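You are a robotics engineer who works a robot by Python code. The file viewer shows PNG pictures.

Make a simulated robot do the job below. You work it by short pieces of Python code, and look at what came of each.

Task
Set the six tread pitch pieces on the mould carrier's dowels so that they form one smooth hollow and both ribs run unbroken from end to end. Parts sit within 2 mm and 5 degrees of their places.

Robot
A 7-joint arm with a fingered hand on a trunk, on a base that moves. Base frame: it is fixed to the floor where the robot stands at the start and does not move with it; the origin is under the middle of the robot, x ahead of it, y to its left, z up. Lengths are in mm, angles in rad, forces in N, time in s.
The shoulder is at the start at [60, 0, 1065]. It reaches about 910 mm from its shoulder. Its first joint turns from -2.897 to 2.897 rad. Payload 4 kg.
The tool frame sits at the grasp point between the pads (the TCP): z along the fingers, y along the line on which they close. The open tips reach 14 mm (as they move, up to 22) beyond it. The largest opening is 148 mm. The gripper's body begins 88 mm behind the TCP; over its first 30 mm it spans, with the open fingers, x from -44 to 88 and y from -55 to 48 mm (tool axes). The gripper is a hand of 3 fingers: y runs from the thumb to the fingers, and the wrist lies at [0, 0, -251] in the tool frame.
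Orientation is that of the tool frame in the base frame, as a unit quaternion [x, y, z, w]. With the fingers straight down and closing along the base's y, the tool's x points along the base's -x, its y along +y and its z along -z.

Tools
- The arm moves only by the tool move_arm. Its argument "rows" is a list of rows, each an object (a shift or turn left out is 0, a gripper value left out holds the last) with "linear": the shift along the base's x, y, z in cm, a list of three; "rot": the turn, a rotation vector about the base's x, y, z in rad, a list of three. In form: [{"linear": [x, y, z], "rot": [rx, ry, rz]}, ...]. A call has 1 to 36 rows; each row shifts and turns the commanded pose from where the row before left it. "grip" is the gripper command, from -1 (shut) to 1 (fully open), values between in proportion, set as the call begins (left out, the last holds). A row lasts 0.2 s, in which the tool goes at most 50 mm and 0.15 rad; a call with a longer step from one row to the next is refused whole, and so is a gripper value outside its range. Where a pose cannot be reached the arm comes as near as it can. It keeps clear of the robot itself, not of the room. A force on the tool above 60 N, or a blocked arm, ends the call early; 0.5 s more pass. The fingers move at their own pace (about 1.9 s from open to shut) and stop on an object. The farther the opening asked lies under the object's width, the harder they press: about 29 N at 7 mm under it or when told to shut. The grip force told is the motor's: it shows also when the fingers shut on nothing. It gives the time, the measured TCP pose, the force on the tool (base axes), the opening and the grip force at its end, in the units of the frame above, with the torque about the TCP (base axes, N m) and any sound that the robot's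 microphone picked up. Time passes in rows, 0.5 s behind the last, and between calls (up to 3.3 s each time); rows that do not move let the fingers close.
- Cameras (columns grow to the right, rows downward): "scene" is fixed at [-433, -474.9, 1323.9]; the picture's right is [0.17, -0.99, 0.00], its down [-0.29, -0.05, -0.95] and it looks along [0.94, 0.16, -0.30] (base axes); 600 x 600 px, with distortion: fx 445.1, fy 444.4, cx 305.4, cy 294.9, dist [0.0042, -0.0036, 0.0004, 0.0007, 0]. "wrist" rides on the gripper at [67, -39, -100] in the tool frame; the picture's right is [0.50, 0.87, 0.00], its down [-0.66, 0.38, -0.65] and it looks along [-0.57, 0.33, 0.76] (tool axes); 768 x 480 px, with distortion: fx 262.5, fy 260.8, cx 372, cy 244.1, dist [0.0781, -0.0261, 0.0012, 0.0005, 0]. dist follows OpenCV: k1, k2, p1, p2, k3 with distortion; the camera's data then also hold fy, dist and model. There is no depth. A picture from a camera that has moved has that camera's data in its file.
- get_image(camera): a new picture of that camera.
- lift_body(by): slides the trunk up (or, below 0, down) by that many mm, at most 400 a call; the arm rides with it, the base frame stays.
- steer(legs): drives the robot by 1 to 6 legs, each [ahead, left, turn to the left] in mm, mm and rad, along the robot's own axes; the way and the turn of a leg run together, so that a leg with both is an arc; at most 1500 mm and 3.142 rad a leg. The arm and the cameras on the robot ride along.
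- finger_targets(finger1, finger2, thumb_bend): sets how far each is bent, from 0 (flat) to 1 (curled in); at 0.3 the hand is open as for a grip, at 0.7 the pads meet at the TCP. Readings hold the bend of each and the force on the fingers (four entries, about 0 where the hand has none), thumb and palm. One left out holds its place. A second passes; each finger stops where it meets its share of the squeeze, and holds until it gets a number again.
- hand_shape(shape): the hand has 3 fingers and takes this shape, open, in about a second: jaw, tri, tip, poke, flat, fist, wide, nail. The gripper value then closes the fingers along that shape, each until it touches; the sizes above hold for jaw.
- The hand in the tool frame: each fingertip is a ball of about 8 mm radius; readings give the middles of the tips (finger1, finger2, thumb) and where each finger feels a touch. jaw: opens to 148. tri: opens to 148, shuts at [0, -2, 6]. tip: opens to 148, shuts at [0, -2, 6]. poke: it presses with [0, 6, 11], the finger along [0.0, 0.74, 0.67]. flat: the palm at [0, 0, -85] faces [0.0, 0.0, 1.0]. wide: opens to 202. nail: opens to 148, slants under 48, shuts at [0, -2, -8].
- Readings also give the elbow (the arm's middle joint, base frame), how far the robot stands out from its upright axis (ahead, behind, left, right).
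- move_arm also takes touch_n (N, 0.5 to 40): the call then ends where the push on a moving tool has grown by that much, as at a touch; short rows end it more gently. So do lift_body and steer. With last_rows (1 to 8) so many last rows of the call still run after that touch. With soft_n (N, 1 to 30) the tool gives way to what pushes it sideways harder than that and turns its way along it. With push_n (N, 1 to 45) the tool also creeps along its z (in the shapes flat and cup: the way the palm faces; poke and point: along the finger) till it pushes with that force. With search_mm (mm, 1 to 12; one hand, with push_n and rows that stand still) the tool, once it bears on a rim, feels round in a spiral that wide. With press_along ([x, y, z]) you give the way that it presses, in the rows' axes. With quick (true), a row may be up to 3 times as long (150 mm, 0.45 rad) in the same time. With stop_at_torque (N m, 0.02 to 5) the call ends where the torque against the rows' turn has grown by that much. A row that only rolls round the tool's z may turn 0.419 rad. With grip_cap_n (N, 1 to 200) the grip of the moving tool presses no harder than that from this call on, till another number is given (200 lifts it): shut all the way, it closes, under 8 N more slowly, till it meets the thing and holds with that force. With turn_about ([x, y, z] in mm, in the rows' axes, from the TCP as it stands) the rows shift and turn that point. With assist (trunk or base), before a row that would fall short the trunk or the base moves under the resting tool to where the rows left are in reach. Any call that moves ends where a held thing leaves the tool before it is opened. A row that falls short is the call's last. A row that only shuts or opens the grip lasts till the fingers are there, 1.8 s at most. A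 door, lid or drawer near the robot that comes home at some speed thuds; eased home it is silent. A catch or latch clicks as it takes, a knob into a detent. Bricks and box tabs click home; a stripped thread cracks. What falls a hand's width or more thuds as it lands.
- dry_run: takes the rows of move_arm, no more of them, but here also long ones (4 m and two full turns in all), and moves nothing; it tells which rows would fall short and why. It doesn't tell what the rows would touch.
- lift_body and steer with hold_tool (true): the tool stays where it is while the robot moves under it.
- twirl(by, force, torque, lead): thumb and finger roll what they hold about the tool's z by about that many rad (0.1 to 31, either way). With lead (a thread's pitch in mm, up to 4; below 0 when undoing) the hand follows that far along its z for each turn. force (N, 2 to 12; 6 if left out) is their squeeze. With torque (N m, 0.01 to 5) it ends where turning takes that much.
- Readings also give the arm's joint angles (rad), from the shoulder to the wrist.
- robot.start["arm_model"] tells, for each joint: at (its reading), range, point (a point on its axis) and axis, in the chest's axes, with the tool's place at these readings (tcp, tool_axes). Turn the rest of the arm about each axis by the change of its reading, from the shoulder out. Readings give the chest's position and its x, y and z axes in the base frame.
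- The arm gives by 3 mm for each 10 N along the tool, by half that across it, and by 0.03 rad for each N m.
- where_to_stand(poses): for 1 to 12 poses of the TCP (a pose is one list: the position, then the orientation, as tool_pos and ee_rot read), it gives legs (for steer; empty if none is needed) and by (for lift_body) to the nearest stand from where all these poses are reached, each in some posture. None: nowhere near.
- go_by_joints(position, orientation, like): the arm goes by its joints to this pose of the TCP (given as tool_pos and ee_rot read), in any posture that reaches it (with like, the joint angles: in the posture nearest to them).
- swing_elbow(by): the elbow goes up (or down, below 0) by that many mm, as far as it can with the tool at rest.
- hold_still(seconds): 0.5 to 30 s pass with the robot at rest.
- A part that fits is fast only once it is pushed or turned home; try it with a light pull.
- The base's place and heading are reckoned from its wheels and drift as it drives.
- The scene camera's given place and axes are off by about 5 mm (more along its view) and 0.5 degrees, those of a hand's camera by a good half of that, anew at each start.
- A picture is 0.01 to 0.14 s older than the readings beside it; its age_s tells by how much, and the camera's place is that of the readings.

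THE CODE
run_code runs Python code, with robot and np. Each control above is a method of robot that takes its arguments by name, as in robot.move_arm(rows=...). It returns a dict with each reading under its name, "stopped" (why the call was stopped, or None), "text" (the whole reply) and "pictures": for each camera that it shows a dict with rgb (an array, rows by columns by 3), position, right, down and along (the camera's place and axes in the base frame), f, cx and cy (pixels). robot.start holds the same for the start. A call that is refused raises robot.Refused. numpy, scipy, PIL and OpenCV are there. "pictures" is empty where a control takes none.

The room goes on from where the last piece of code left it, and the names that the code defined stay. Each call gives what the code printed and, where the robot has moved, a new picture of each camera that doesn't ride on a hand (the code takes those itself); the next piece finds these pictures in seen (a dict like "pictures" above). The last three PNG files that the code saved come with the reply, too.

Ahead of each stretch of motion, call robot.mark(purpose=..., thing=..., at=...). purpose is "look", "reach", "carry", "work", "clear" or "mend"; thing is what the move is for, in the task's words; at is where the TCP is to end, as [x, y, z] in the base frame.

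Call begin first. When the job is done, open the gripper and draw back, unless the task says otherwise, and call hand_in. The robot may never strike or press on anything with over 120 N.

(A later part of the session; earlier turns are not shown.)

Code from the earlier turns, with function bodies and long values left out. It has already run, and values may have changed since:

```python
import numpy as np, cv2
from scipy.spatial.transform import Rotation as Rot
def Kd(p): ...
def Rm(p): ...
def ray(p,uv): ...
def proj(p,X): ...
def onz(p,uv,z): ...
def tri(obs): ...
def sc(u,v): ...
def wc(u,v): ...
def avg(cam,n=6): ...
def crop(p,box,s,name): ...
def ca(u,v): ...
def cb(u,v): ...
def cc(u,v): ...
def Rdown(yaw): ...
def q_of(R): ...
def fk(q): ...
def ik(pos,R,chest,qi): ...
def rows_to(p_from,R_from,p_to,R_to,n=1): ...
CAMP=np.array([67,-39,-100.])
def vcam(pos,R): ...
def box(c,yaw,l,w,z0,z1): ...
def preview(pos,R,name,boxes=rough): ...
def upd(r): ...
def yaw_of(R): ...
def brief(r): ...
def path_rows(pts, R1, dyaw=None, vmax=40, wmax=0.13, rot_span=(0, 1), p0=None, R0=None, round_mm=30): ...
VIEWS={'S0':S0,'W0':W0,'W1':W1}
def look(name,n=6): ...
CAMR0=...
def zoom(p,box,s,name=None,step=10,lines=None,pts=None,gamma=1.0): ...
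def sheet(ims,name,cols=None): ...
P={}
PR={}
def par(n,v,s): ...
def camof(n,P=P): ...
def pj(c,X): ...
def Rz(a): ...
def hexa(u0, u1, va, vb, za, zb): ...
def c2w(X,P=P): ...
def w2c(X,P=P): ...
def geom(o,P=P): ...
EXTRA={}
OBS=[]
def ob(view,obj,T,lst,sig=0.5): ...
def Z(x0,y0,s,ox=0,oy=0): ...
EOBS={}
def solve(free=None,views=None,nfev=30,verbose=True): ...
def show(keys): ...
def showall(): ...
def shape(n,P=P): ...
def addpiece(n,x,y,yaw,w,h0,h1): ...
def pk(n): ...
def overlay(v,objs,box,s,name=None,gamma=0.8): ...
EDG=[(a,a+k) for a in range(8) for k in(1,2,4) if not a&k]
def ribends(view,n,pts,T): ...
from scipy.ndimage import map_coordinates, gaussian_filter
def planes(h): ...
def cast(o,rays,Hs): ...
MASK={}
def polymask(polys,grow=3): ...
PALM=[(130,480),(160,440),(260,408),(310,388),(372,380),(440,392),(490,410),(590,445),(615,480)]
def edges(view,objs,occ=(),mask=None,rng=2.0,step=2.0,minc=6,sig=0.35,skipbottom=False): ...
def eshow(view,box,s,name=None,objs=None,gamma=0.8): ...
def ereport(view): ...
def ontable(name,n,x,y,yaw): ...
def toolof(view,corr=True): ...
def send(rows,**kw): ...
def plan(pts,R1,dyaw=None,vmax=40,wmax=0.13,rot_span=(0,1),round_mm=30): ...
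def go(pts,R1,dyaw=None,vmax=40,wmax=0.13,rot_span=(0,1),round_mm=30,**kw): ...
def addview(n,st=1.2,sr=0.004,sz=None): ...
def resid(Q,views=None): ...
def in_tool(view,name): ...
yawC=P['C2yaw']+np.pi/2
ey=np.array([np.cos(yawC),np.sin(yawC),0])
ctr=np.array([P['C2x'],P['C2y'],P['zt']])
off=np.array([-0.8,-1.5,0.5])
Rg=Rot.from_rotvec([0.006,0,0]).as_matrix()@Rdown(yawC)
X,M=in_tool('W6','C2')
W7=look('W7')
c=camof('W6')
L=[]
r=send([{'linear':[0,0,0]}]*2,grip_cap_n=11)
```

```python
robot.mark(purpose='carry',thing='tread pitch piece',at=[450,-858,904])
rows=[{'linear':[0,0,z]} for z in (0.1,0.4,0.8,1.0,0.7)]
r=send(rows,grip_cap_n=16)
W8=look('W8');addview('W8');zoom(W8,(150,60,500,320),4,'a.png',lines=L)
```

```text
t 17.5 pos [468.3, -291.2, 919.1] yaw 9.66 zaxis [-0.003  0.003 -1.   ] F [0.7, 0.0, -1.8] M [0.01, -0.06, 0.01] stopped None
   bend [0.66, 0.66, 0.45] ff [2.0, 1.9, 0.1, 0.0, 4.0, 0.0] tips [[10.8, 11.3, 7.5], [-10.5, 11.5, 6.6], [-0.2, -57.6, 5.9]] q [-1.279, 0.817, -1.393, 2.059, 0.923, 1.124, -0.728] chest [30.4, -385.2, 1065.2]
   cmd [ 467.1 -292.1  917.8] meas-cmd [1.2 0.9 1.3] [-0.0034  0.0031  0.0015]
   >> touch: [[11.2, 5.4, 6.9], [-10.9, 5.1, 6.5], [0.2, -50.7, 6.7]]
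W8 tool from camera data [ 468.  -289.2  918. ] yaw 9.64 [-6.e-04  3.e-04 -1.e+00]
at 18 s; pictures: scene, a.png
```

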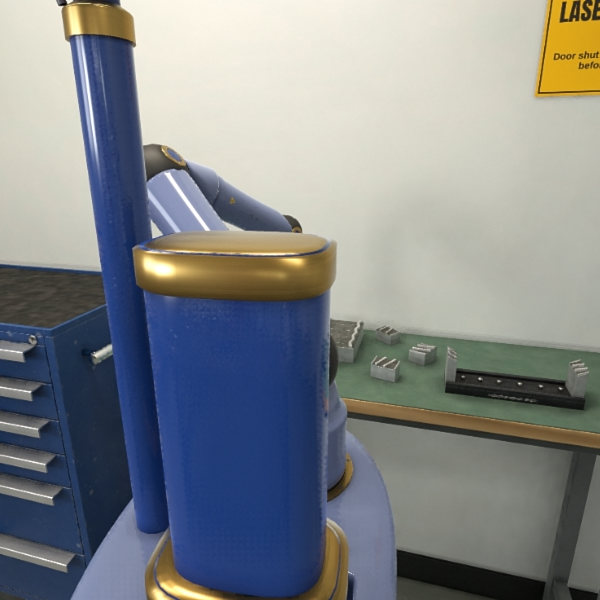

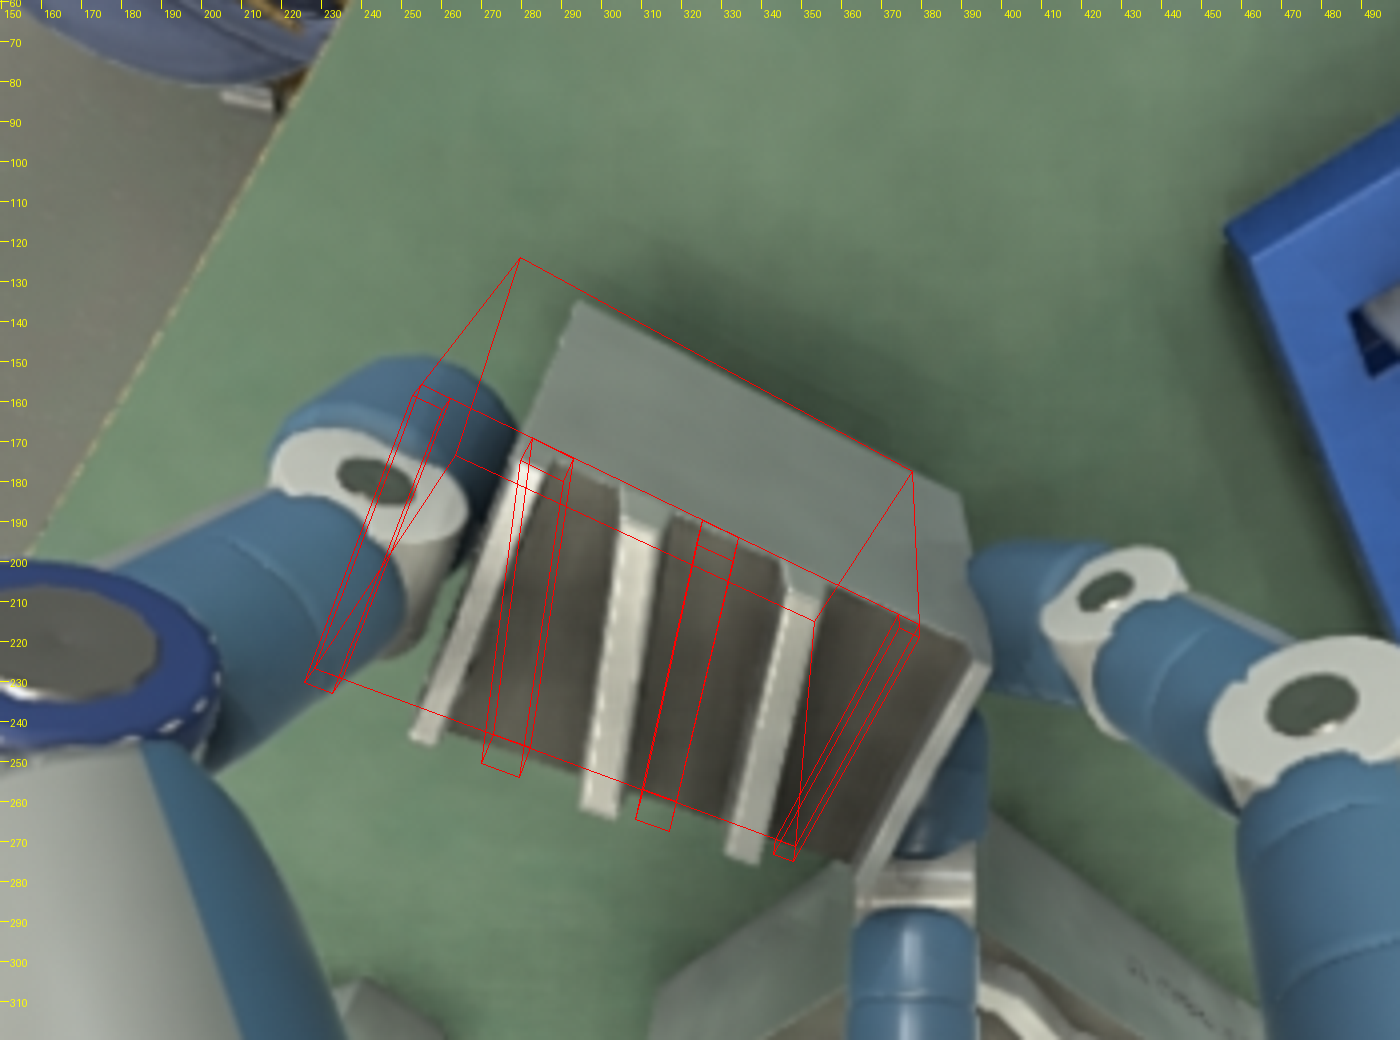

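```python
r=upd(robot.finger_targets(thumb_bend=0.47));brief(r);print(r.get('touch'),r.get('mean force'),r['grasp_force'])
W8=look('W8');addview('W8')
MASK['held']=polymask([PALM,[(216,178),(228,158),(252,147),(272,155),(281,170),(264,200),(250,222),(205,252),(230,300),(266,380),(266,412),(155,462),(130,380),(105,255),(108,212),(140,198),(180,198)],
  [(393,203),(405,193),(440,195),(447,207),(475,218),(505,218),(525,260),(572,390),(594,440),(590,460),(475,410),(458,300),(455,262),(425,243),(398,234)],[(352,385),(361,290),(375,276),(395,240),(400,385)]],grow=2)
def inhand(name,n,X,M):
    # pose of the piece in the (corrected) tool frame; seen through a view that only holds the hand camera
    rv=Rot.from_matrix(M).as_rotvec();base=Rot.from_rotvec(rv).as_matrix()
    for k in range(3): par(name+'p%d'%k,X[k],5);par(name+'_r%d'%k,0,.08)
    def pose(Q=P): return np.array([Q[name+'p%d'%k] for k in range(3)]),Rot.from_rotvec([Q[name+'_r%d'%k] for k in range(3)]).as_matrix()@base
    HP[name]=pose
    def g(Q):
        view=HV[name];c=camof(view,Q);Rt=c['R']@(CAMR0@Rot.from_rotvec([Q['her0'],Q['her1'],Q['her2']]).as_matrix()).T
        t=c['position']-Rt@(CAMP+[Q['he%d'%k] for k in range(3)]);p_,M_=pose(Q)
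        return (shape(n,Q)@M_.T+p_)@Rt.T+t
    EXTRA[name]=g
HP={};HV={}
def toolof(view,corr=True):
    v=VIEWS[view]
    if not corr:
        Rt=Rm(v)@CAMR0.T;return v['position']-Rt@CAMP,Rt
    c=camof(view);Rt=c['R']@(CAMR0@Rot.from_rotvec([P['her0'],P['her1'],P['her2']]).as_matrix()).T
    return c['position']-Rt@(CAMP+[P['he%d'%k] for k in range(3)]),Rt
def hkeys(name): return [name+'p%d'%k for k in range(3)]+[name+'_r%d'%k for k in range(3)]
def fithand(name,view,mask,rngs=(5,3,2,2),occ=()):
    HV[name]=view
    for k in [k for k in EOBS if k[1]==name]: del EOBS[k]
    for rg in rngs:
        edges(view,[name],occ=occ,mask=mask,rng=rg)
        keep=dict(EOBS)
        for k in keep:
            if k!=(view,name): del EOBS[k]
        solve(free=hkeys(name),views=[view],verbose=False);EOBS.update(keep)
    ereport(view);show(hkeys(name));p_,M_=HP[name]();print(M_.round(4))
M0=np.array([[-1,0,0],[0,1,0],[0,0,-1.]])
inhand('HC8','C',[-0.4,-22,33],M0);fithand('HC8','W8',MASK['held'])
eshow('W8',(200,100,450,300),6,'a.png')
```

```text
t 18.5 pos [468.2, -291.2, 918.9] yaw 9.66 zaxis [-0.003  0.003 -1.   ] F [0.4, -0.5, -1.0] M [0.03, -0.04, 0.0] stopped None
   bend [0.64, 0.64, 0.47] ff [6.6, 5.9, 0.1, 0.0, 12.4, 0.0] tips [[11.2, 16.2, 8.7], [-11.3, 15.8, 8.3], [0.5, -50.5, 6.1]] q [-1.278, 0.817, -1.393, 2.059, 0.923, 1.124, -0.728] chest [30.4, -385.2, 1065.2]
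[[10.8, 10.4, 7.1], [-11.5, 10.4, 7.2], [-0.8, -45.1, 6.0]] [0.19, 0.01, -1.94] 12.2
W8 tool from camera data [ 467.9 -289.2  917.8] yaw 9.65 [-1.3e-03  2.0e-04 -1.0e+00]
   W8 HC8 n 198 median |r| 0.48 share>1px 0.16
HC8p0=-0.04(0.09)  HC8p1=-23.07(0.51)  HC8p2=30.60(0.17)  HC8_r0=3.18(0.65)  HC8_r1=-0.60(0.12)  HC8_r2=-0.11(0.36)
[[-0.9999  0.0017  0.0105]
 [ 0.0022  0.9985  0.0554]
 [-0.0104  0.0554 -0.9984]]
at 18 s; pictures: scene, a.png
```

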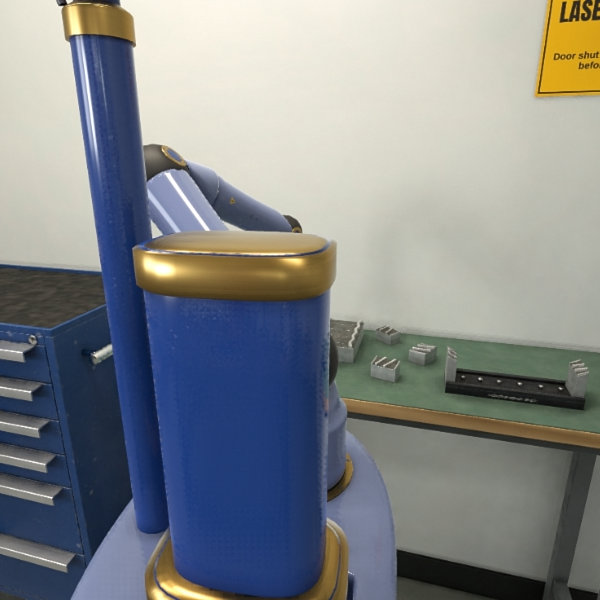

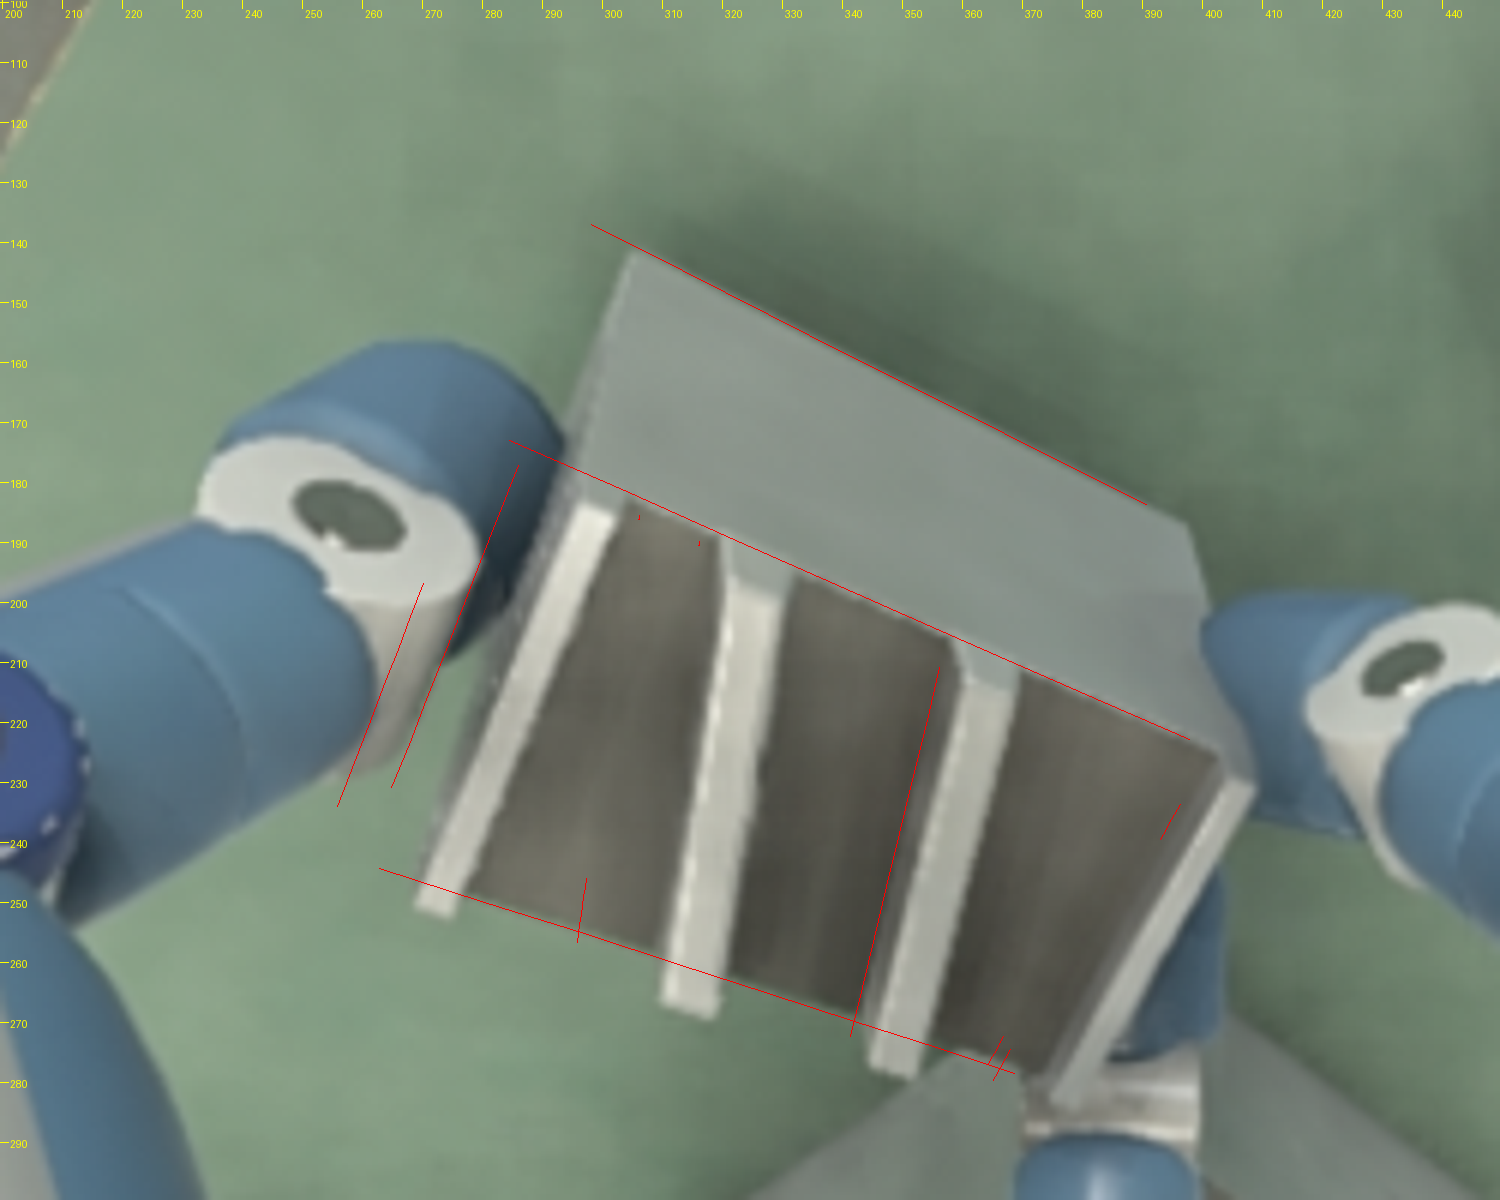

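```python
def tipcentre(v): t=v['tips'];return ((t[0,1]+t[1,1])/2+t[2,1])/2
MASK['held2']=polymask([PALM,[(232,182),(238,168),(265,155),(285,162),(294,175),(282,203),(262,230),(213,256),(230,300),(266,380),(266,412),(155,462),(130,380),(105,255),(108,212),(140,198),(200,196)],
  [(401,205),(410,197),(445,199),(455,212),(480,220),(510,220),(528,260),(572,390),(594,440),(590,460),(475,410),(462,300),(460,265),(430,246),(408,238)],[(354,385),(369,290),(385,276),(403,243),(404,300),(400,385)]],grow=2)
inhand('HC8','C',[-0.2,tipcentre(W8),32],Rot.from_rotvec([0.03,0,0]).as_matrix()@M0);fithand('HC8','W8',MASK['held2'])
eshow('W8',(200,100,450,300),6,'a.png')
```

```text
W8 HC8 n 385 median |r| 0.22 share>1px 0.17
HC8p0=-0.51(0.07)  HC8p1=-17.87(0.12)  HC8p2=32.13(0.10)  HC8_r0=3.08(0.14)  HC8_r1=-0.01(0.09)  HC8_r2=0.44(0.10)
[[-1.000e+00 -7.700e-03 -2.000e-04]
 [-7.700e-03  9.965e-01  8.360e-02]
 [-4.000e-04  8.360e-02 -9.965e-01]]
at 18 s; pictures: a.png
```

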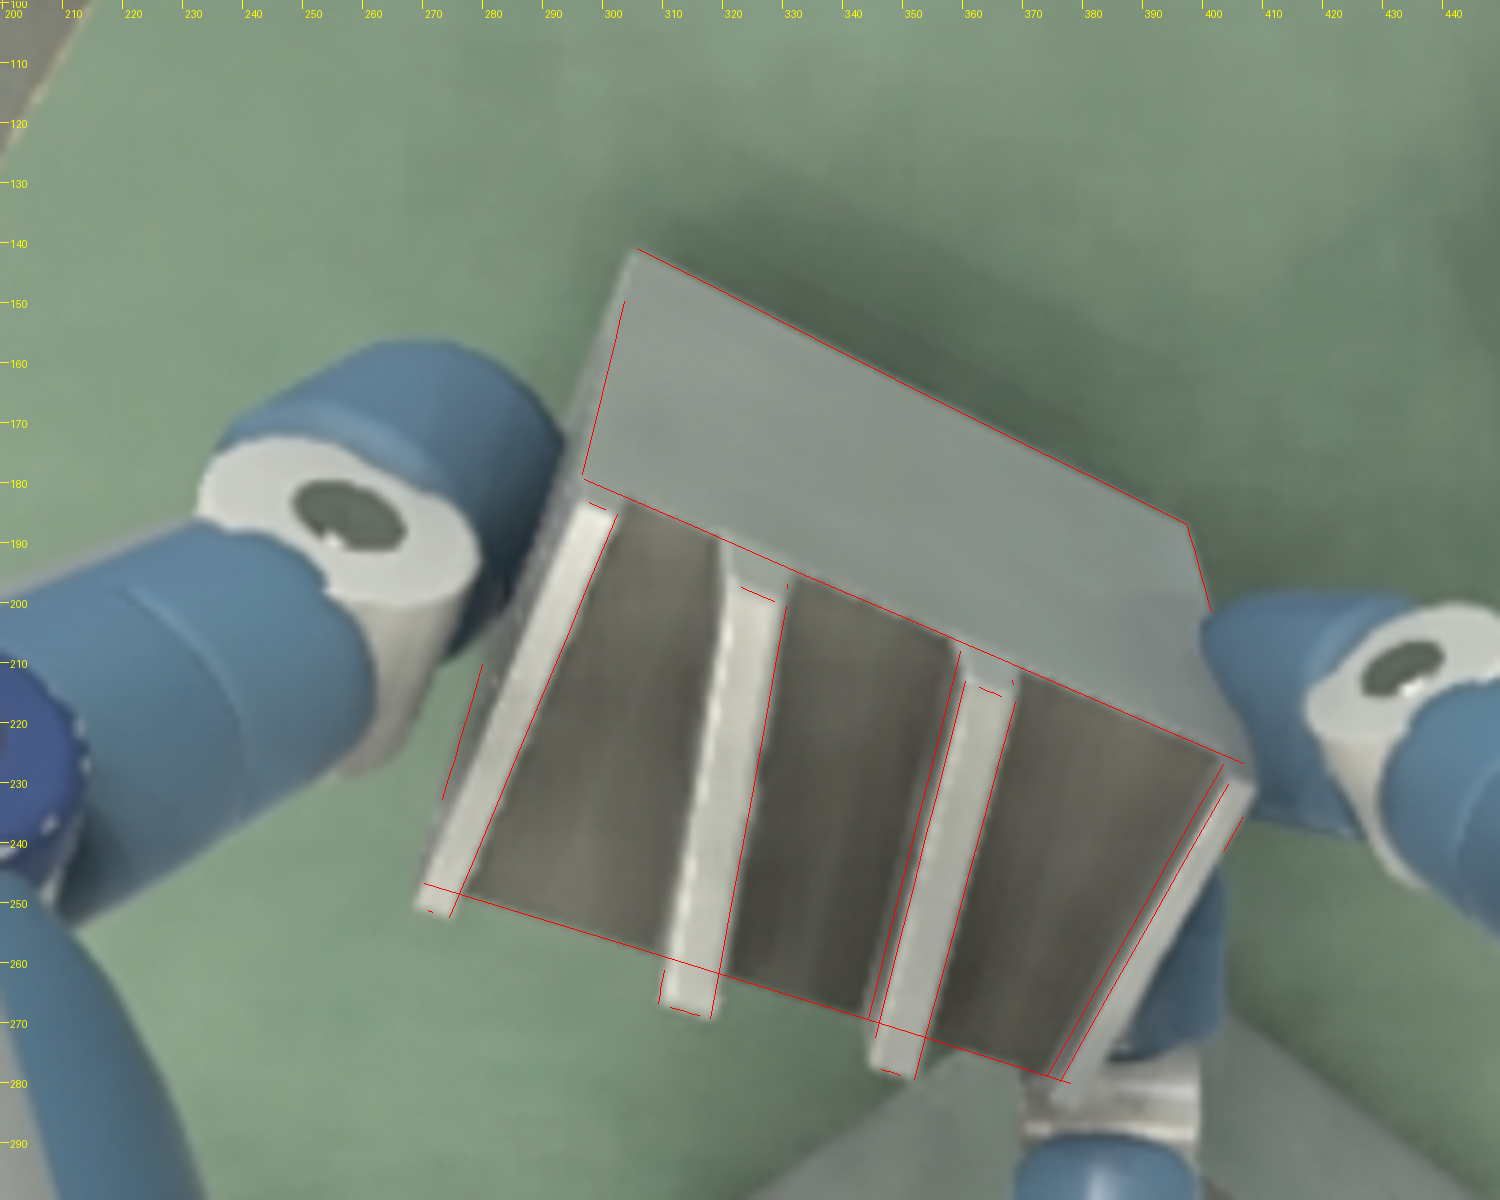

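```python
def dowels(view,idx,half=None,verbose=True):
    c=camof(view);g=VIEWS[view]['rgb'].astype(float).mean(2);out={}
    for i in idx:
        X=geom('DW')[0,i];u,v=pj(c,X)[0];s=262/((X-c['position'])@c['along']);h=half or int(7*s)
        if not(h<u<767-h and h*0.6<v<479-h): continue
        x0,y0=int(u)-h,max(0,int(v)-h);sub=g[y0:int(v)+h+1,x0:int(u)+h+1];big=cv2.resize(sub,None,fx=6,fy=6,interpolation=cv2.INTER_CUBIC)
        bg=np.median(sub);hi=np.percentile(sub[sub>bg+30],40) if (sub>bg+30).sum()>5 else None
        if hi is None: continue
        m=(big>bg+0.4*(hi-bg)).astype(np.uint8);n,lab,st,cen=cv2.connectedComponentsWithStats(m)
        cand=[k for k in range(1,n) if st[k,4]>36*s*s*10 and st[k,0]>0 and st[k,1]>0 and st[k,0]+st[k,2]<m.shape[1] and st[k,1]+st[k,3]<m.shape[0]]
        if not cand: continue
        k=max(cand,key=lambda k:st[k,4]);uv=np.array([x0+(cen[k,0]+.5)/6-.5,y0+(cen[k,1]+.5)/6-.5]);out[i]=uv
        cs_=cv2.findContours((lab==k).astype(np.uint8),cv2.RETR_EXTERNAL,cv2.CHAIN_APPROX_NONE)[0][0][:,0]
        Y=w2c(onz(c,np.c_[x0+(cs_[:,0]+.5)/6-.5,y0+(cs_[:,1]+.5)/6-.5],X[2]))
        if verbose: print('  dowel',i+1,uv.round(1),'pred',np.round([u,v],1),'carrier uv',w2c(onz(c,[uv],X[2]))[0,:2].round(2),'size',np.ptp(Y[:,:2],axis=0).round(1))
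    OBS[:]=[o for o in OBS if not(o[0]==view and o[1]=='DW')]
    for i,uv in out.items(): OBS.append((view,'DW',0,i,uv,0.35))
for i,u in enumerate([-90,-57,-21,18,57,93]): PR['du%d'%(i+1)]=(u,0.25)
dowels('W2',range(6));dowels('W3',range(1,5))
keep=EOBS.pop(('W8','HC8'));solve(free=[k for k in P if not k.startswith('HC8')],nfev=10);showall()
def target(name,slot,flip,du=0,dv=0,dz=0,dyaw=0):
    p_,M_=HP[name]();Rp=Rz(P['cyaw']+(np.pi if flip else 0)+dyaw);Rt=Rp@M_.T
    return c2w([P['du%d'%slot]+du,dv,dz])-Rt@p_,Rt
tH,RH=target('HC8',6,False,du=-7,dz=24);print(tH,RH.round(3))
pts=[[470,-340,985],[tH[0]+5,tH[1]+50,985],tH]
rows=plan(pts,RH,vmax=36,round_mm=60);print(len(rows),robot.dry_run(rows=rows)['text'])
```

```text
dowel 1 [529.8  76.4] pred [529.8  76.4] carrier uv [-8.974e+01  2.000e-02] size [8.1 8.1]
  dowel 2 [485.3  76.6] pred [484.6  76.8] carrier uv [-57.04  -0.12] size [7.9 7. ]
  dowel 3 [436.7  77. ] pred [436.6  76.9] carrier uv [-21.01   0.03] size [7.5 7.4]
  dowel 4 [384.5  76.4] pred [384.3  76.6] carrier uv [18.12 -0.09] size [7.8 7.8]
  dowel 5 [332.7  75.1] pred [332.3  75.5] carrier uv [56.8  -0.23] size [7.6 7.2]
  dowel 6 [284.5  73.9] pred [284.2  74. ] carrier uv [ 9.236e+01 -5.000e-02] size [7.6 7.5]
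  dowel 3 [111.8 148.7] pred [112.  148.6] carrier uv [-2.066e+01  2.000e-02] size [8.9 8.2]
  dowel 4 [ 72.9 159.1] pred [ 72.9 159.2] carrier uv [18.29 -0.05] size [9.1 8.3]
  dowel 5 [ 36.8 169.5] pred [ 36.8 169.4] carrier uv [5.714e+01 4.000e-02] size [9.7 8.4]
rms 0.75 n 4002
zt=855.43(2.81)  L=54.75(0.12)  ts=2.66(0.04)  hs=2.42(0.07)  sp=22.00(4.00)  rw=4.07(0.02)  rh=4.72(0.06)
cx=433.70(1.37)  cy=-762.99(0.78)  cyaw=-96.26(0.13)  hl=125.75(0.24)  hf=15.89(0.20)  hr=5.60(0.18)  vi=29.78(0.06)  vo=37.72(0.08)  hd=5.31(0.22)  we=17.73(0.08)
du1=-89.95(0.19)  du2=-57.10(0.18)  du3=-20.97(0.16)  du4=18.12(0.16)  du5=57.01(0.18)  du6=92.81(0.20)
LEh0=57.34(0.20)  LEh1=48.63(0.18)  LEa0=-4.09(0.10)  LEa1=-13.88(0.08)  LEb0=15.93(0.13)  LEb1=6.03(0.12)
REh0=48.57(0.23)  REh1=57.10(0.25)  REa0=-7.35(0.09)  REa1=-15.09(0.10)  REb0=9.66(0.11)  REb1=3.82(0.10)
Ax=538.49(2.84)  Ay=-18.28(2.20)  Ayaw=-39.43(1.47)  Aw=40.79(1.60)  Ah0=37.14(1.35)  Ah1=29.27(2.10)  Aa0=-10.00(8.00)  Aa1=-10.00(8.00)  Ab0=10.00(8.00)  Ab1=10.00(8.00)
Bx=631.41(2.48)  By=-103.89(2.03)  Byaw=-123.80(1.54)  Bw=37.69(2.47)  Bh0=46.08(1.44)  Bh1=34.58(1.22)  Ba0=-14.00(4.00)  Ba1=-5.00(4.00)  Bb0=6.00(4.00)  Bb1=17.00(4.00)
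Cx=427.56(1.42)  Cy=-384.43(1.01)  Cyaw=-82.79(0.63)  Cw=29.53(0.10)  Ch0=36.79(0.27)  Ch1=47.42(0.26)  Ca0=-14.85(0.07)  Ca1=-7.20(0.05)  Cb0=2.92(0.06)  Cb1=9.88(0.05)
Dx=458.93(1.17)  Dy=-513.41(0.77)  Dyaw=-21.55(0.16)  Dw=29.30(0.09)  Dh0=29.64(0.17)  Dh1=35.96(0.16)  Da0=-2.26(0.11)  Da1=-16.97(0.12)  Db0=16.77(0.13)  Db1=4.93(0.12)
Ex=558.79(1.16)  Ey=-602.20(0.78)  Eyaw=-125.04(0.26)  Ew=41.24(0.20)  Eh0=26.56(0.30)  Eh1=29.44(0.30)  Ea0=-13.77(0.25)  Ea1=-2.77(0.26)  Eb0=9.10(0.29)  Eb1=16.35(0.29)
Fx=664.70(1.16)  Fy=-523.02(0.89)  Fyaw=-45.12(0.35)  Fw=36.21(0.50)  Fh0=25.67(0.23)  Fh1=27.10(0.38)  Fa0=-10.04(0.30)  Fa1=0.27(0.37)  Fb0=12.78(0.30)  Fb1=17.16(0.37)
he0=4.86(1.19)  he1=-2.47(0.75)  he2=-1.49(2.72)  her0=-0.39(0.10)  her1=0.14(0.12)  her2=0.27(0.12)
[ 439.45023793 -849.30713792  928.82958925] [[ 0.101  0.991  0.083]
 [ 0.995 -0.101 -0.009]
 [-0.     0.084 -0.997]]
22 every row is in reach
fingertips at the last pose, as now bent (base frame): [[457.0, -839.0, 923.0], [455.0, -860.0, 923.0], [390.0, -843.0, 920.0]]
at 18 s; pictures: scene
```

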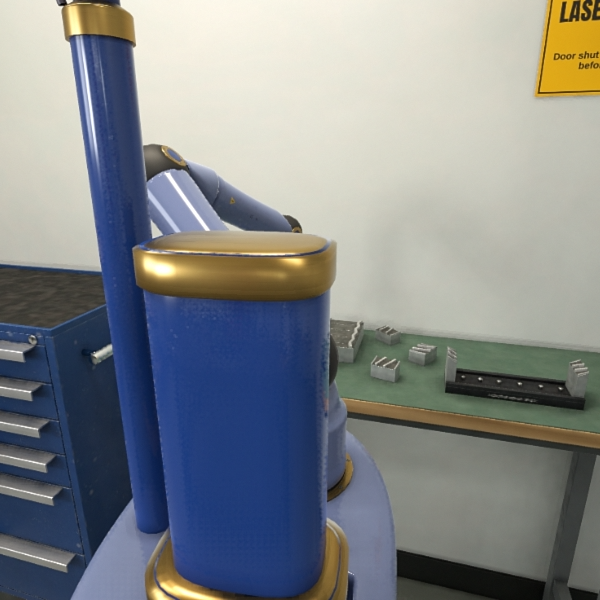

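```python
robot.mark(purpose='carry',thing='tread pitch piece',at=target('HC8',6,False)[0].round(0).tolist())
r=send(rows)
W9=look('W9');addview('W9');HV['HC8']='W9'
overlay('W9',['K','RE','HC8','DW'],(150,0,560,330),4,'a.png')
S=avg('scene',4);zoom(S,(480,290,600,420),8,'b.png')
```

```text
t 23.3 pos [438.4, -849.2, 930.0] yaw -5.76 zaxis [ 0.073 -0.007 -0.997] F [0.6, 0.8, -2.1] M [-0.01, 0.01, -0.02] stopped None
   bend [0.64, 0.64, 0.47] ff [6.3, 5.7, 0.0, 0.0, 12.1, 0.0] tips [[10.8, 16.7, 8.2], [-10.9, 16.7, 7.4], [0.5, -50.5, 6.1]] q [0.415, 1.009, -1.056, 1.244, 0.932, 1.328, -1.344] chest [30.4, -385.5, 1065.0]
   cmd [ 439.4 -849.3  928.8] meas-cmd [-1.   0.1  1.2] [0.0021 0.0099 0.001 ]
   >> touch: [[11.1, 11.7, 8.1], [-11.2, 11.4, 7.6], [0.3, -45.1, 5.8]]
W9 tool from camera data [ 437.8 -848.6  929.8] yaw -5.78 [ 0.0747 -0.0084 -0.9972]
at 23 s; pictures: scene, a.png, b.png
```

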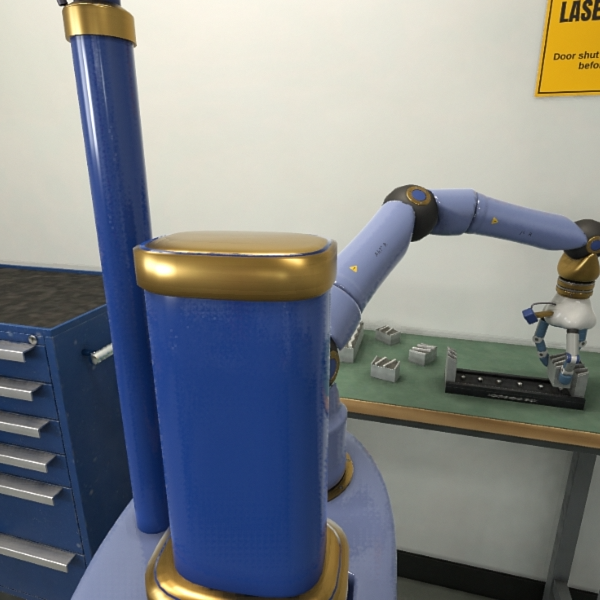

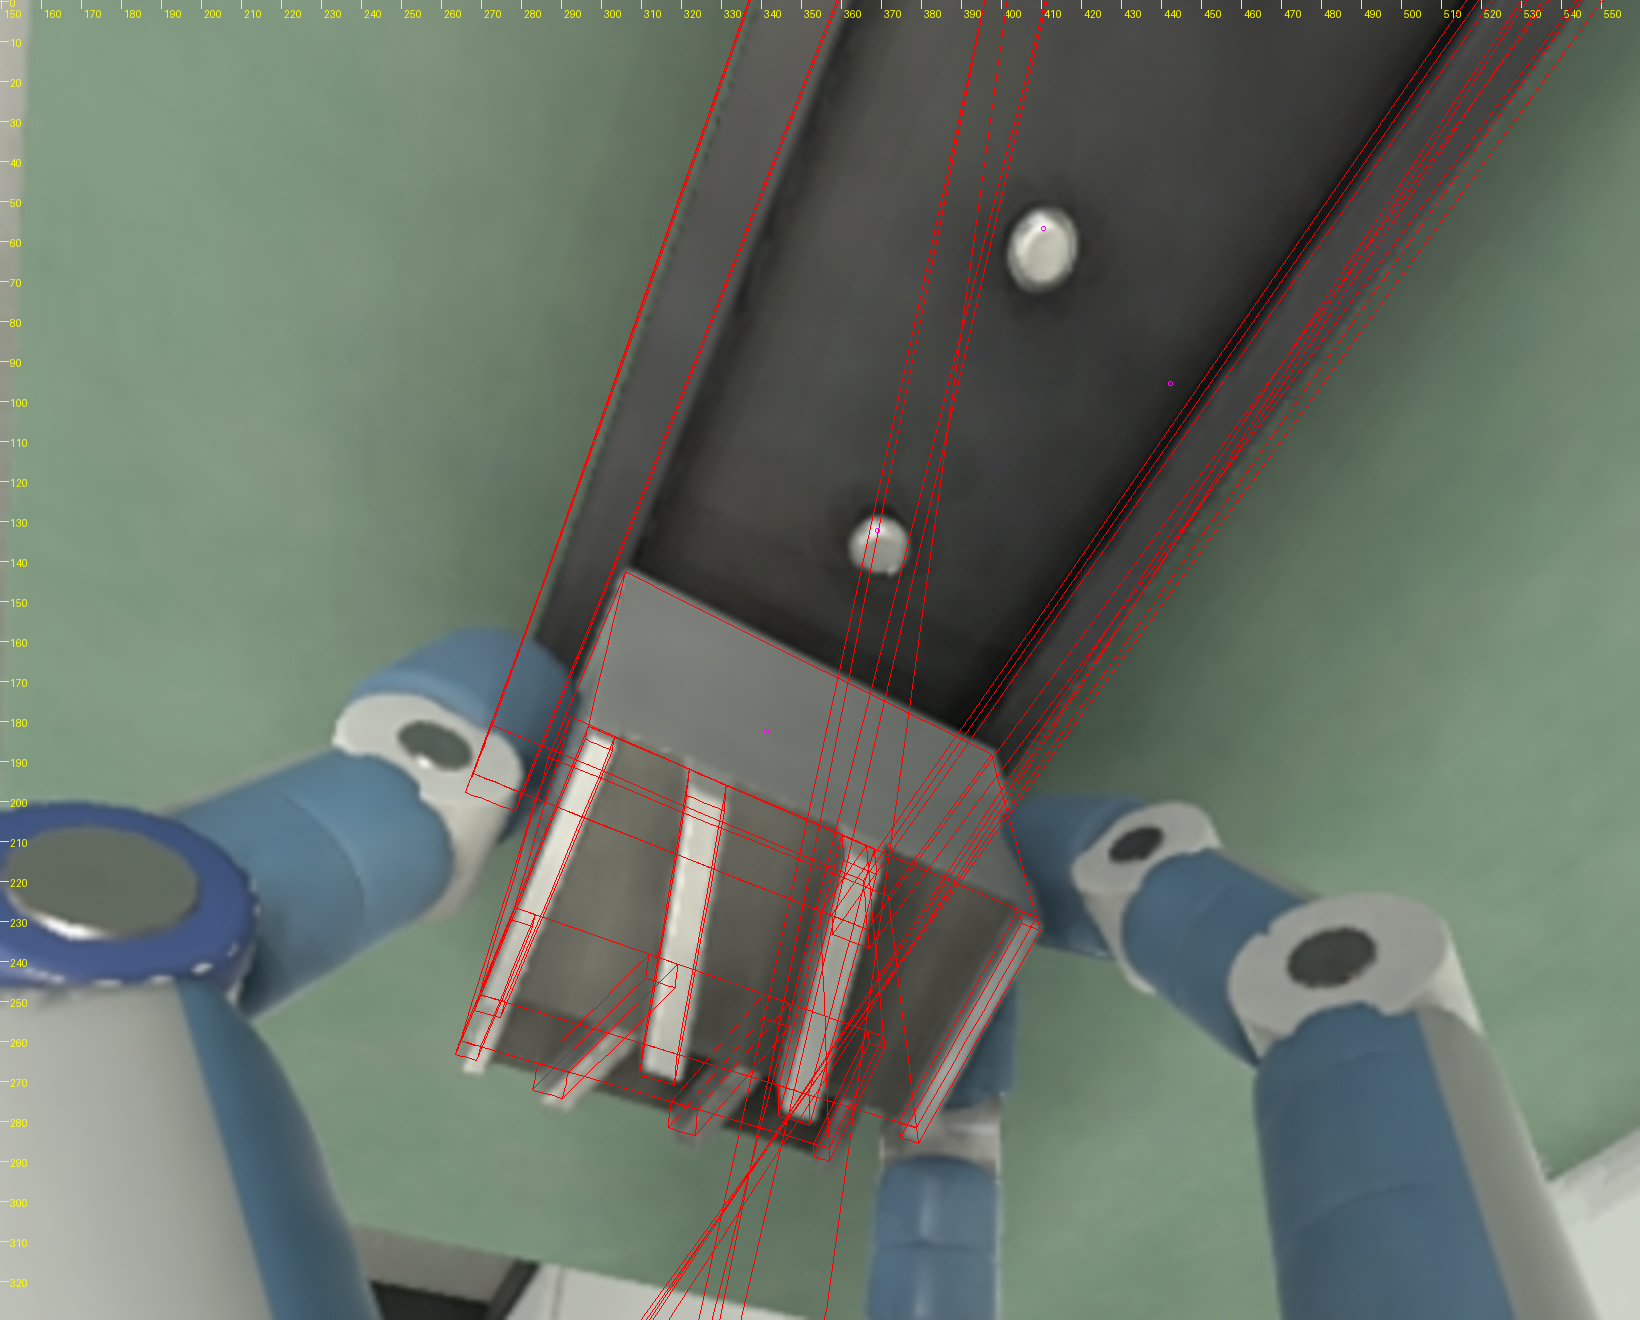

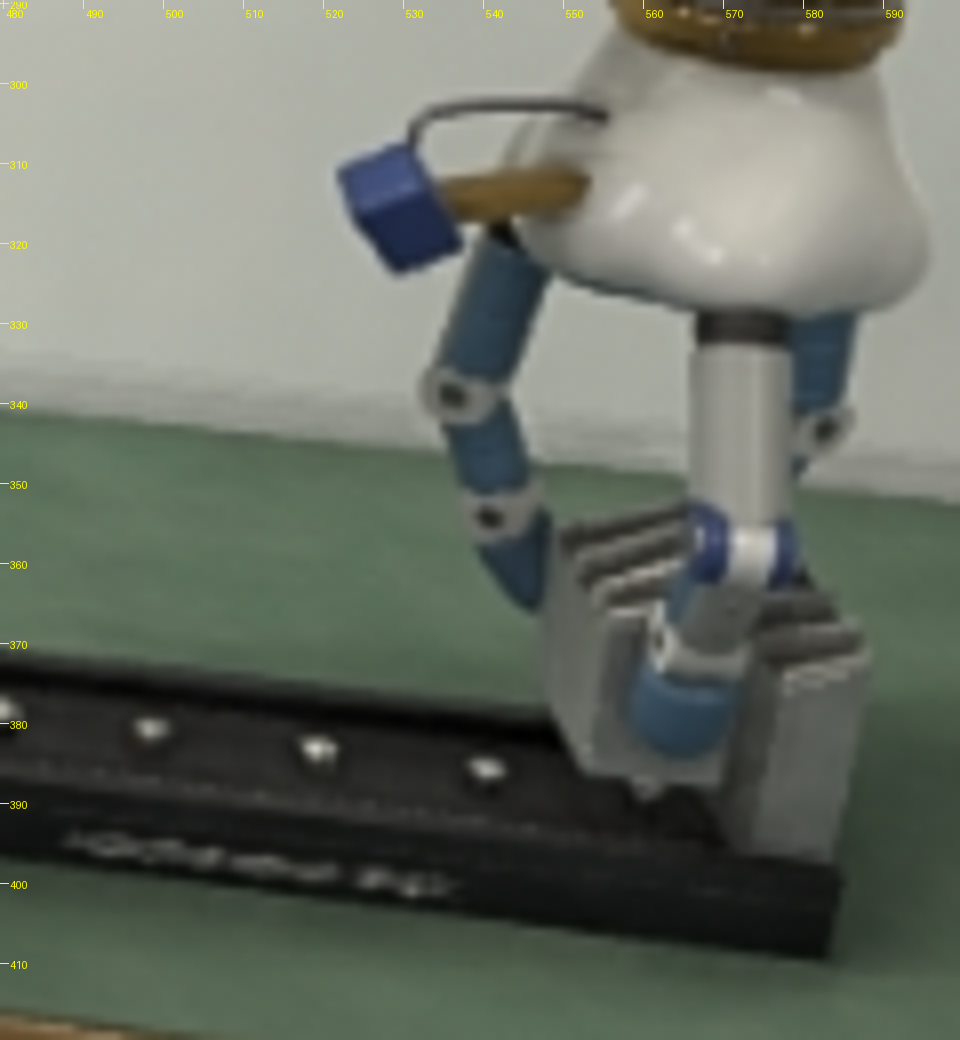

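```python
import inspect
def sample_edges(c,H,step):
    rec=[]
    for pi,h in enumerate(H):
        for a,b in EDG:
            t=np.linspace(0,1,120);X=h[a]*(1-t[:,None])+h[b]*t[:,None];Y=(X-c['position'])@c['R']
            ok=(Y[:,2]>15)&(np.hypot(Y[:,0],Y[:,1])<1.7*Y[:,2])
            if ok.sum()<2: continue
            t=t[ok];uv=pj(c,X[ok]);s=np.r_[0,np.cumsum(np.linalg.norm(np.diff(uv,axis=0),axis=1))];ln=s[-1]
            if ln<4: continue
            st=step*(2 if ln>150 else 1);n=max(1,int((ln-3)/st));rec+=[(pi,a,b,x) for x in np.interp(1.5+(np.arange(n)+.5)/n*(ln-3),s,t)]
    return rec
def edges(view,objs,occ=(),mask=None,rng=2.0,step=2.0,minc=8,sig=0.35,skipbottom=False):
    c=camof(view);img=VIEWS[view].get('_f')
    if img is None: img=VIEWS[view]['_f']=gaussian_filter(VIEWS[view]['rgb'].astype(float),(0.5,0.5,0))
    if '_sp' not in VIEWS[view]:
        from scipy.ndimage import spline_filter
        VIEWS[view]['_sp']=[spline_filter(img[...,k]) for k in range(3)]
    Hh,Ww=img.shape[:2]
    G={o:geom(o) for o in list(objs)+list(occ)};Hs=[h for o in G for h in G[o]]
    for o in objs:
        EOBS.pop((view,o),None)
        rec=sample_edges(c,G[o],step)
        if not rec: continue
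        rec=np.array(rec);part,a,b=rec[:,:3].astype(int).T;t=rec[:,3];H=G[o]
        X=H[part,a]*(1-t[:,None])+H[part,b]*t[:,None];dX=H[part,b]-H[part,a];dX/=np.linalg.norm(dX,axis=1,keepdims=True)
        uv=pj(c,X);tg=pj(c,X+0.05*dX)-uv;tg/=np.linalg.norm(tg,axis=1,keepdims=True);nr=np.c_[-tg[:,1],tg[:,0]]
        ok=(uv[:,0]>4)&(uv[:,0]<Ww-5)&(uv[:,1]>3)&(uv[:,1]<Hh-5)
        if mask is not None: ok&=~mask[np.clip(uv[:,1].round().astype(int),0,Hh-1),np.clip(uv[:,0].round().astype(int),0,Ww-1)]
        if ok.sum()<3: continue
        part,a,b,t,X,uv,tg,nr=[x[ok] for x in(part,a,b,t,X,uv,tg,nr)]
        dist=np.linalg.norm(X-c['position'],axis=1)
        R_={s:cast(c['position'],ray(c,uv+s*nr),Hs) for s in(-1.6,-.08,.08,1.6)}
        (t1,n1,i1),(t2,n2,i2)=R_[-.08],R_[.08]
        vis=np.abs(np.minimum(t1,t2)-dist)<1.0
        with np.errstate(invalid='ignore'): real=((n1*n2).sum(1)<0.95)|~(np.abs(t1-t2)<1.0)
        concave=np.zeros(len(t),bool)
        if o!='K': concave=(part>0)&(a<4)&(b<4)   # feet of ribs and shoulders: shaded, not sharp
        clean=(R_[-1.6][2]==i1)&(R_[1.6][2]==i2)
        ok=vis&real&clean&~concave
        if skipbottom: ok&=~((part==0)&(a<4)&(b<4))
        if ok.sum()<3: continue
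        part,a,b,t,uv,tg,nr=[x[ok] for x in(part,a,b,t,uv,tg,nr)]
        s=np.arange(-rng-.75,rng+.76,.25)
        Q=uv[:,None,None,:]+s[None,:,None,None]*nr[:,None,None,:]+np.array([-1,0,1])[None,None,:,None]*tg[:,None,None,:]
        pr=np.stack([map_coordinates(VIEWS[view]['_sp'][k],[Q[...,1],Q[...,0]],order=3,prefilter=False,mode='nearest').mean(2) for k in range(3)],-1)
        g=np.linalg.norm(pr[:,4:]-pr[:,:-4],axis=2)/np.sqrt(3);sg=s[2:-2]
        pk_=(g[:,1:-1]>=g[:,:-2])&(g[:,1:-1]>=g[:,2:]);sco=np.where(pk_,np.sqrt(g[:,1:-1])*np.exp(-.5*(sg[1:-1]/(rng*.7))**2),0);j=sco.argmax(1)+1;I=np.arange(len(j))
        g0,g1,g2=g[I,j-1],g[I,j],g[I,j+1];off=sg[j]+.25*.5*(g0-g2)/np.minimum(g0-2*g1+g2,-1e-9)
        ok=(sco.max(1)>0)&(g1>minc*.5)
        if ok.sum()<3: continue
        EOBS[(view,o)]=dict(part=part[ok],a=a[ok],b=b[ok],t=t[ok],uv=(uv+off[:,None]*nr)[ok],n=nr[ok],sig=(sig*np.sqrt(1+(12/g1)**2)*1.5)[ok],off=off[ok])
def overlay(v,objs,box,s,name=None,gamma=0.8):
    c=camof(v);L=[];Hs=[h for o in objs if o!='DW' for h in geom(o)]
    for h in Hs:
        for a,b in EDG:
            t=np.linspace(0,1,40)[:,None];X=h[a]*(1-t)+h[b]*t;Y=(X-c['position'])@c['R'];ok=(Y[:,2]>15)&(np.hypot(Y[:,0],Y[:,1])<1.7*Y[:,2])
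            D=X-c['position'];ds=np.linalg.norm(D,axis=1);ok&=cast(c['position'],D/ds[:,None],Hs)[0]>ds-0.5
            uv=pj(c,X);L+=[[tuple(uv[i]),tuple(uv[i+1])] for i in range(39) if ok[i] and ok[i+1]]
    pts=None
    if 'DW' in objs: X=geom('DW')[0];Y=(X-c['position'])@c['R'];pts=pj(c,X[np.hypot(Y[:,0],Y[:,1])<1.5*Y[:,2]])
    return zoom(VIEWS[v],box,s,name,lines=L,gamma=gamma,pts=pts)
def vkeys(v): return [v+'_%s%d'%(a,k) for a in 'tr' for k in range(3)]
def rel(name,view,slot,flip):
    t,R=toolof(view);p_,M_=HP[name]();X=w2c(t+R@p_)-[P['du%d'%slot],0,0];Rr=Rz(P['cyaw']).T@R@M_@Rz(np.pi if flip else 0)
    rv=Rot.from_matrix(Rr).as_rotvec();print('piece foot vs its place (u,v,z)',X.round(2),'turn about u,v,z (deg)',np.degrees(rv).round(2));return X,rv
fithand('HC8','W9',MASK['held2'],rngs=(2,2))
dowels('W9',[3,4]);he=EOBS.pop(('W9','HC8'))
solve(free=vkeys('W9'),views=['W9'])
for rg in(3,2,2):
    edges('W9',['K','RE'],occ=['HC8'],mask=MASK['held2'],rng=rg);solve(free=vkeys('W9'),views=['W9'])
ereport('W9');show(vkeys('W9'));dowels('W9',[3,4]);rel('HC8','W9',6,False)
overlay('W9',['K','RE','HC8','DW'],(230,0,560,310),5,'a.png')
```

```text
W9 HC8 n 334 median |r| 0.20 share>1px 0.02
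HC8p0=0.01(0.06)  HC8p1=-18.15(0.07)  HC8p2=32.61(0.09)  HC8_r0=3.52(0.09)  HC8_r1=-0.05(0.09)  HC8_r2=0.38(0.10)
[[-1.000e+00 -6.700e-03  5.000e-04]
 [-6.700e-03  9.958e-01  9.130e-02]
 [-1.100e-03  9.130e-02 -9.958e-01]]
  dowel 5 [369.5 135.9] pred [369.1 132.3] carrier uv [58.61  1.15] size [7.7 8.1]
rms 0.12 n 2
rms 0.74 n 315
rms 0.68 n 314
rms 0.69 n 314
   W9 K n 219 median |r| 0.64 share>1px 0.09
   W9 RE n 93 median |r| 0.14 share>1px 0.00
W9_t0=-0.35(0.28)  W9_t1=1.16(0.43)  W9_t2=-0.68(0.16)  W9_r0=0.10(0.13)  W9_r1=0.14(0.09)  W9_r2=-0.22(0.07)
  dowel 4 [410.2  61.5] pred [410.9  61. ] carrier uv [18.42 -0.16] size [7.6 7.8]
  dowel 5 [369.4 135.9] pred [369.7 135.7] carrier uv [57.18 -0.09] size [7.7 8.1]
piece foot vs its place (u,v,z) [-9.17 -3.32 23.71] turn about u,v,z (deg) [-1.07  0.   -0.14]
at 23 s; pictures: a.png
```

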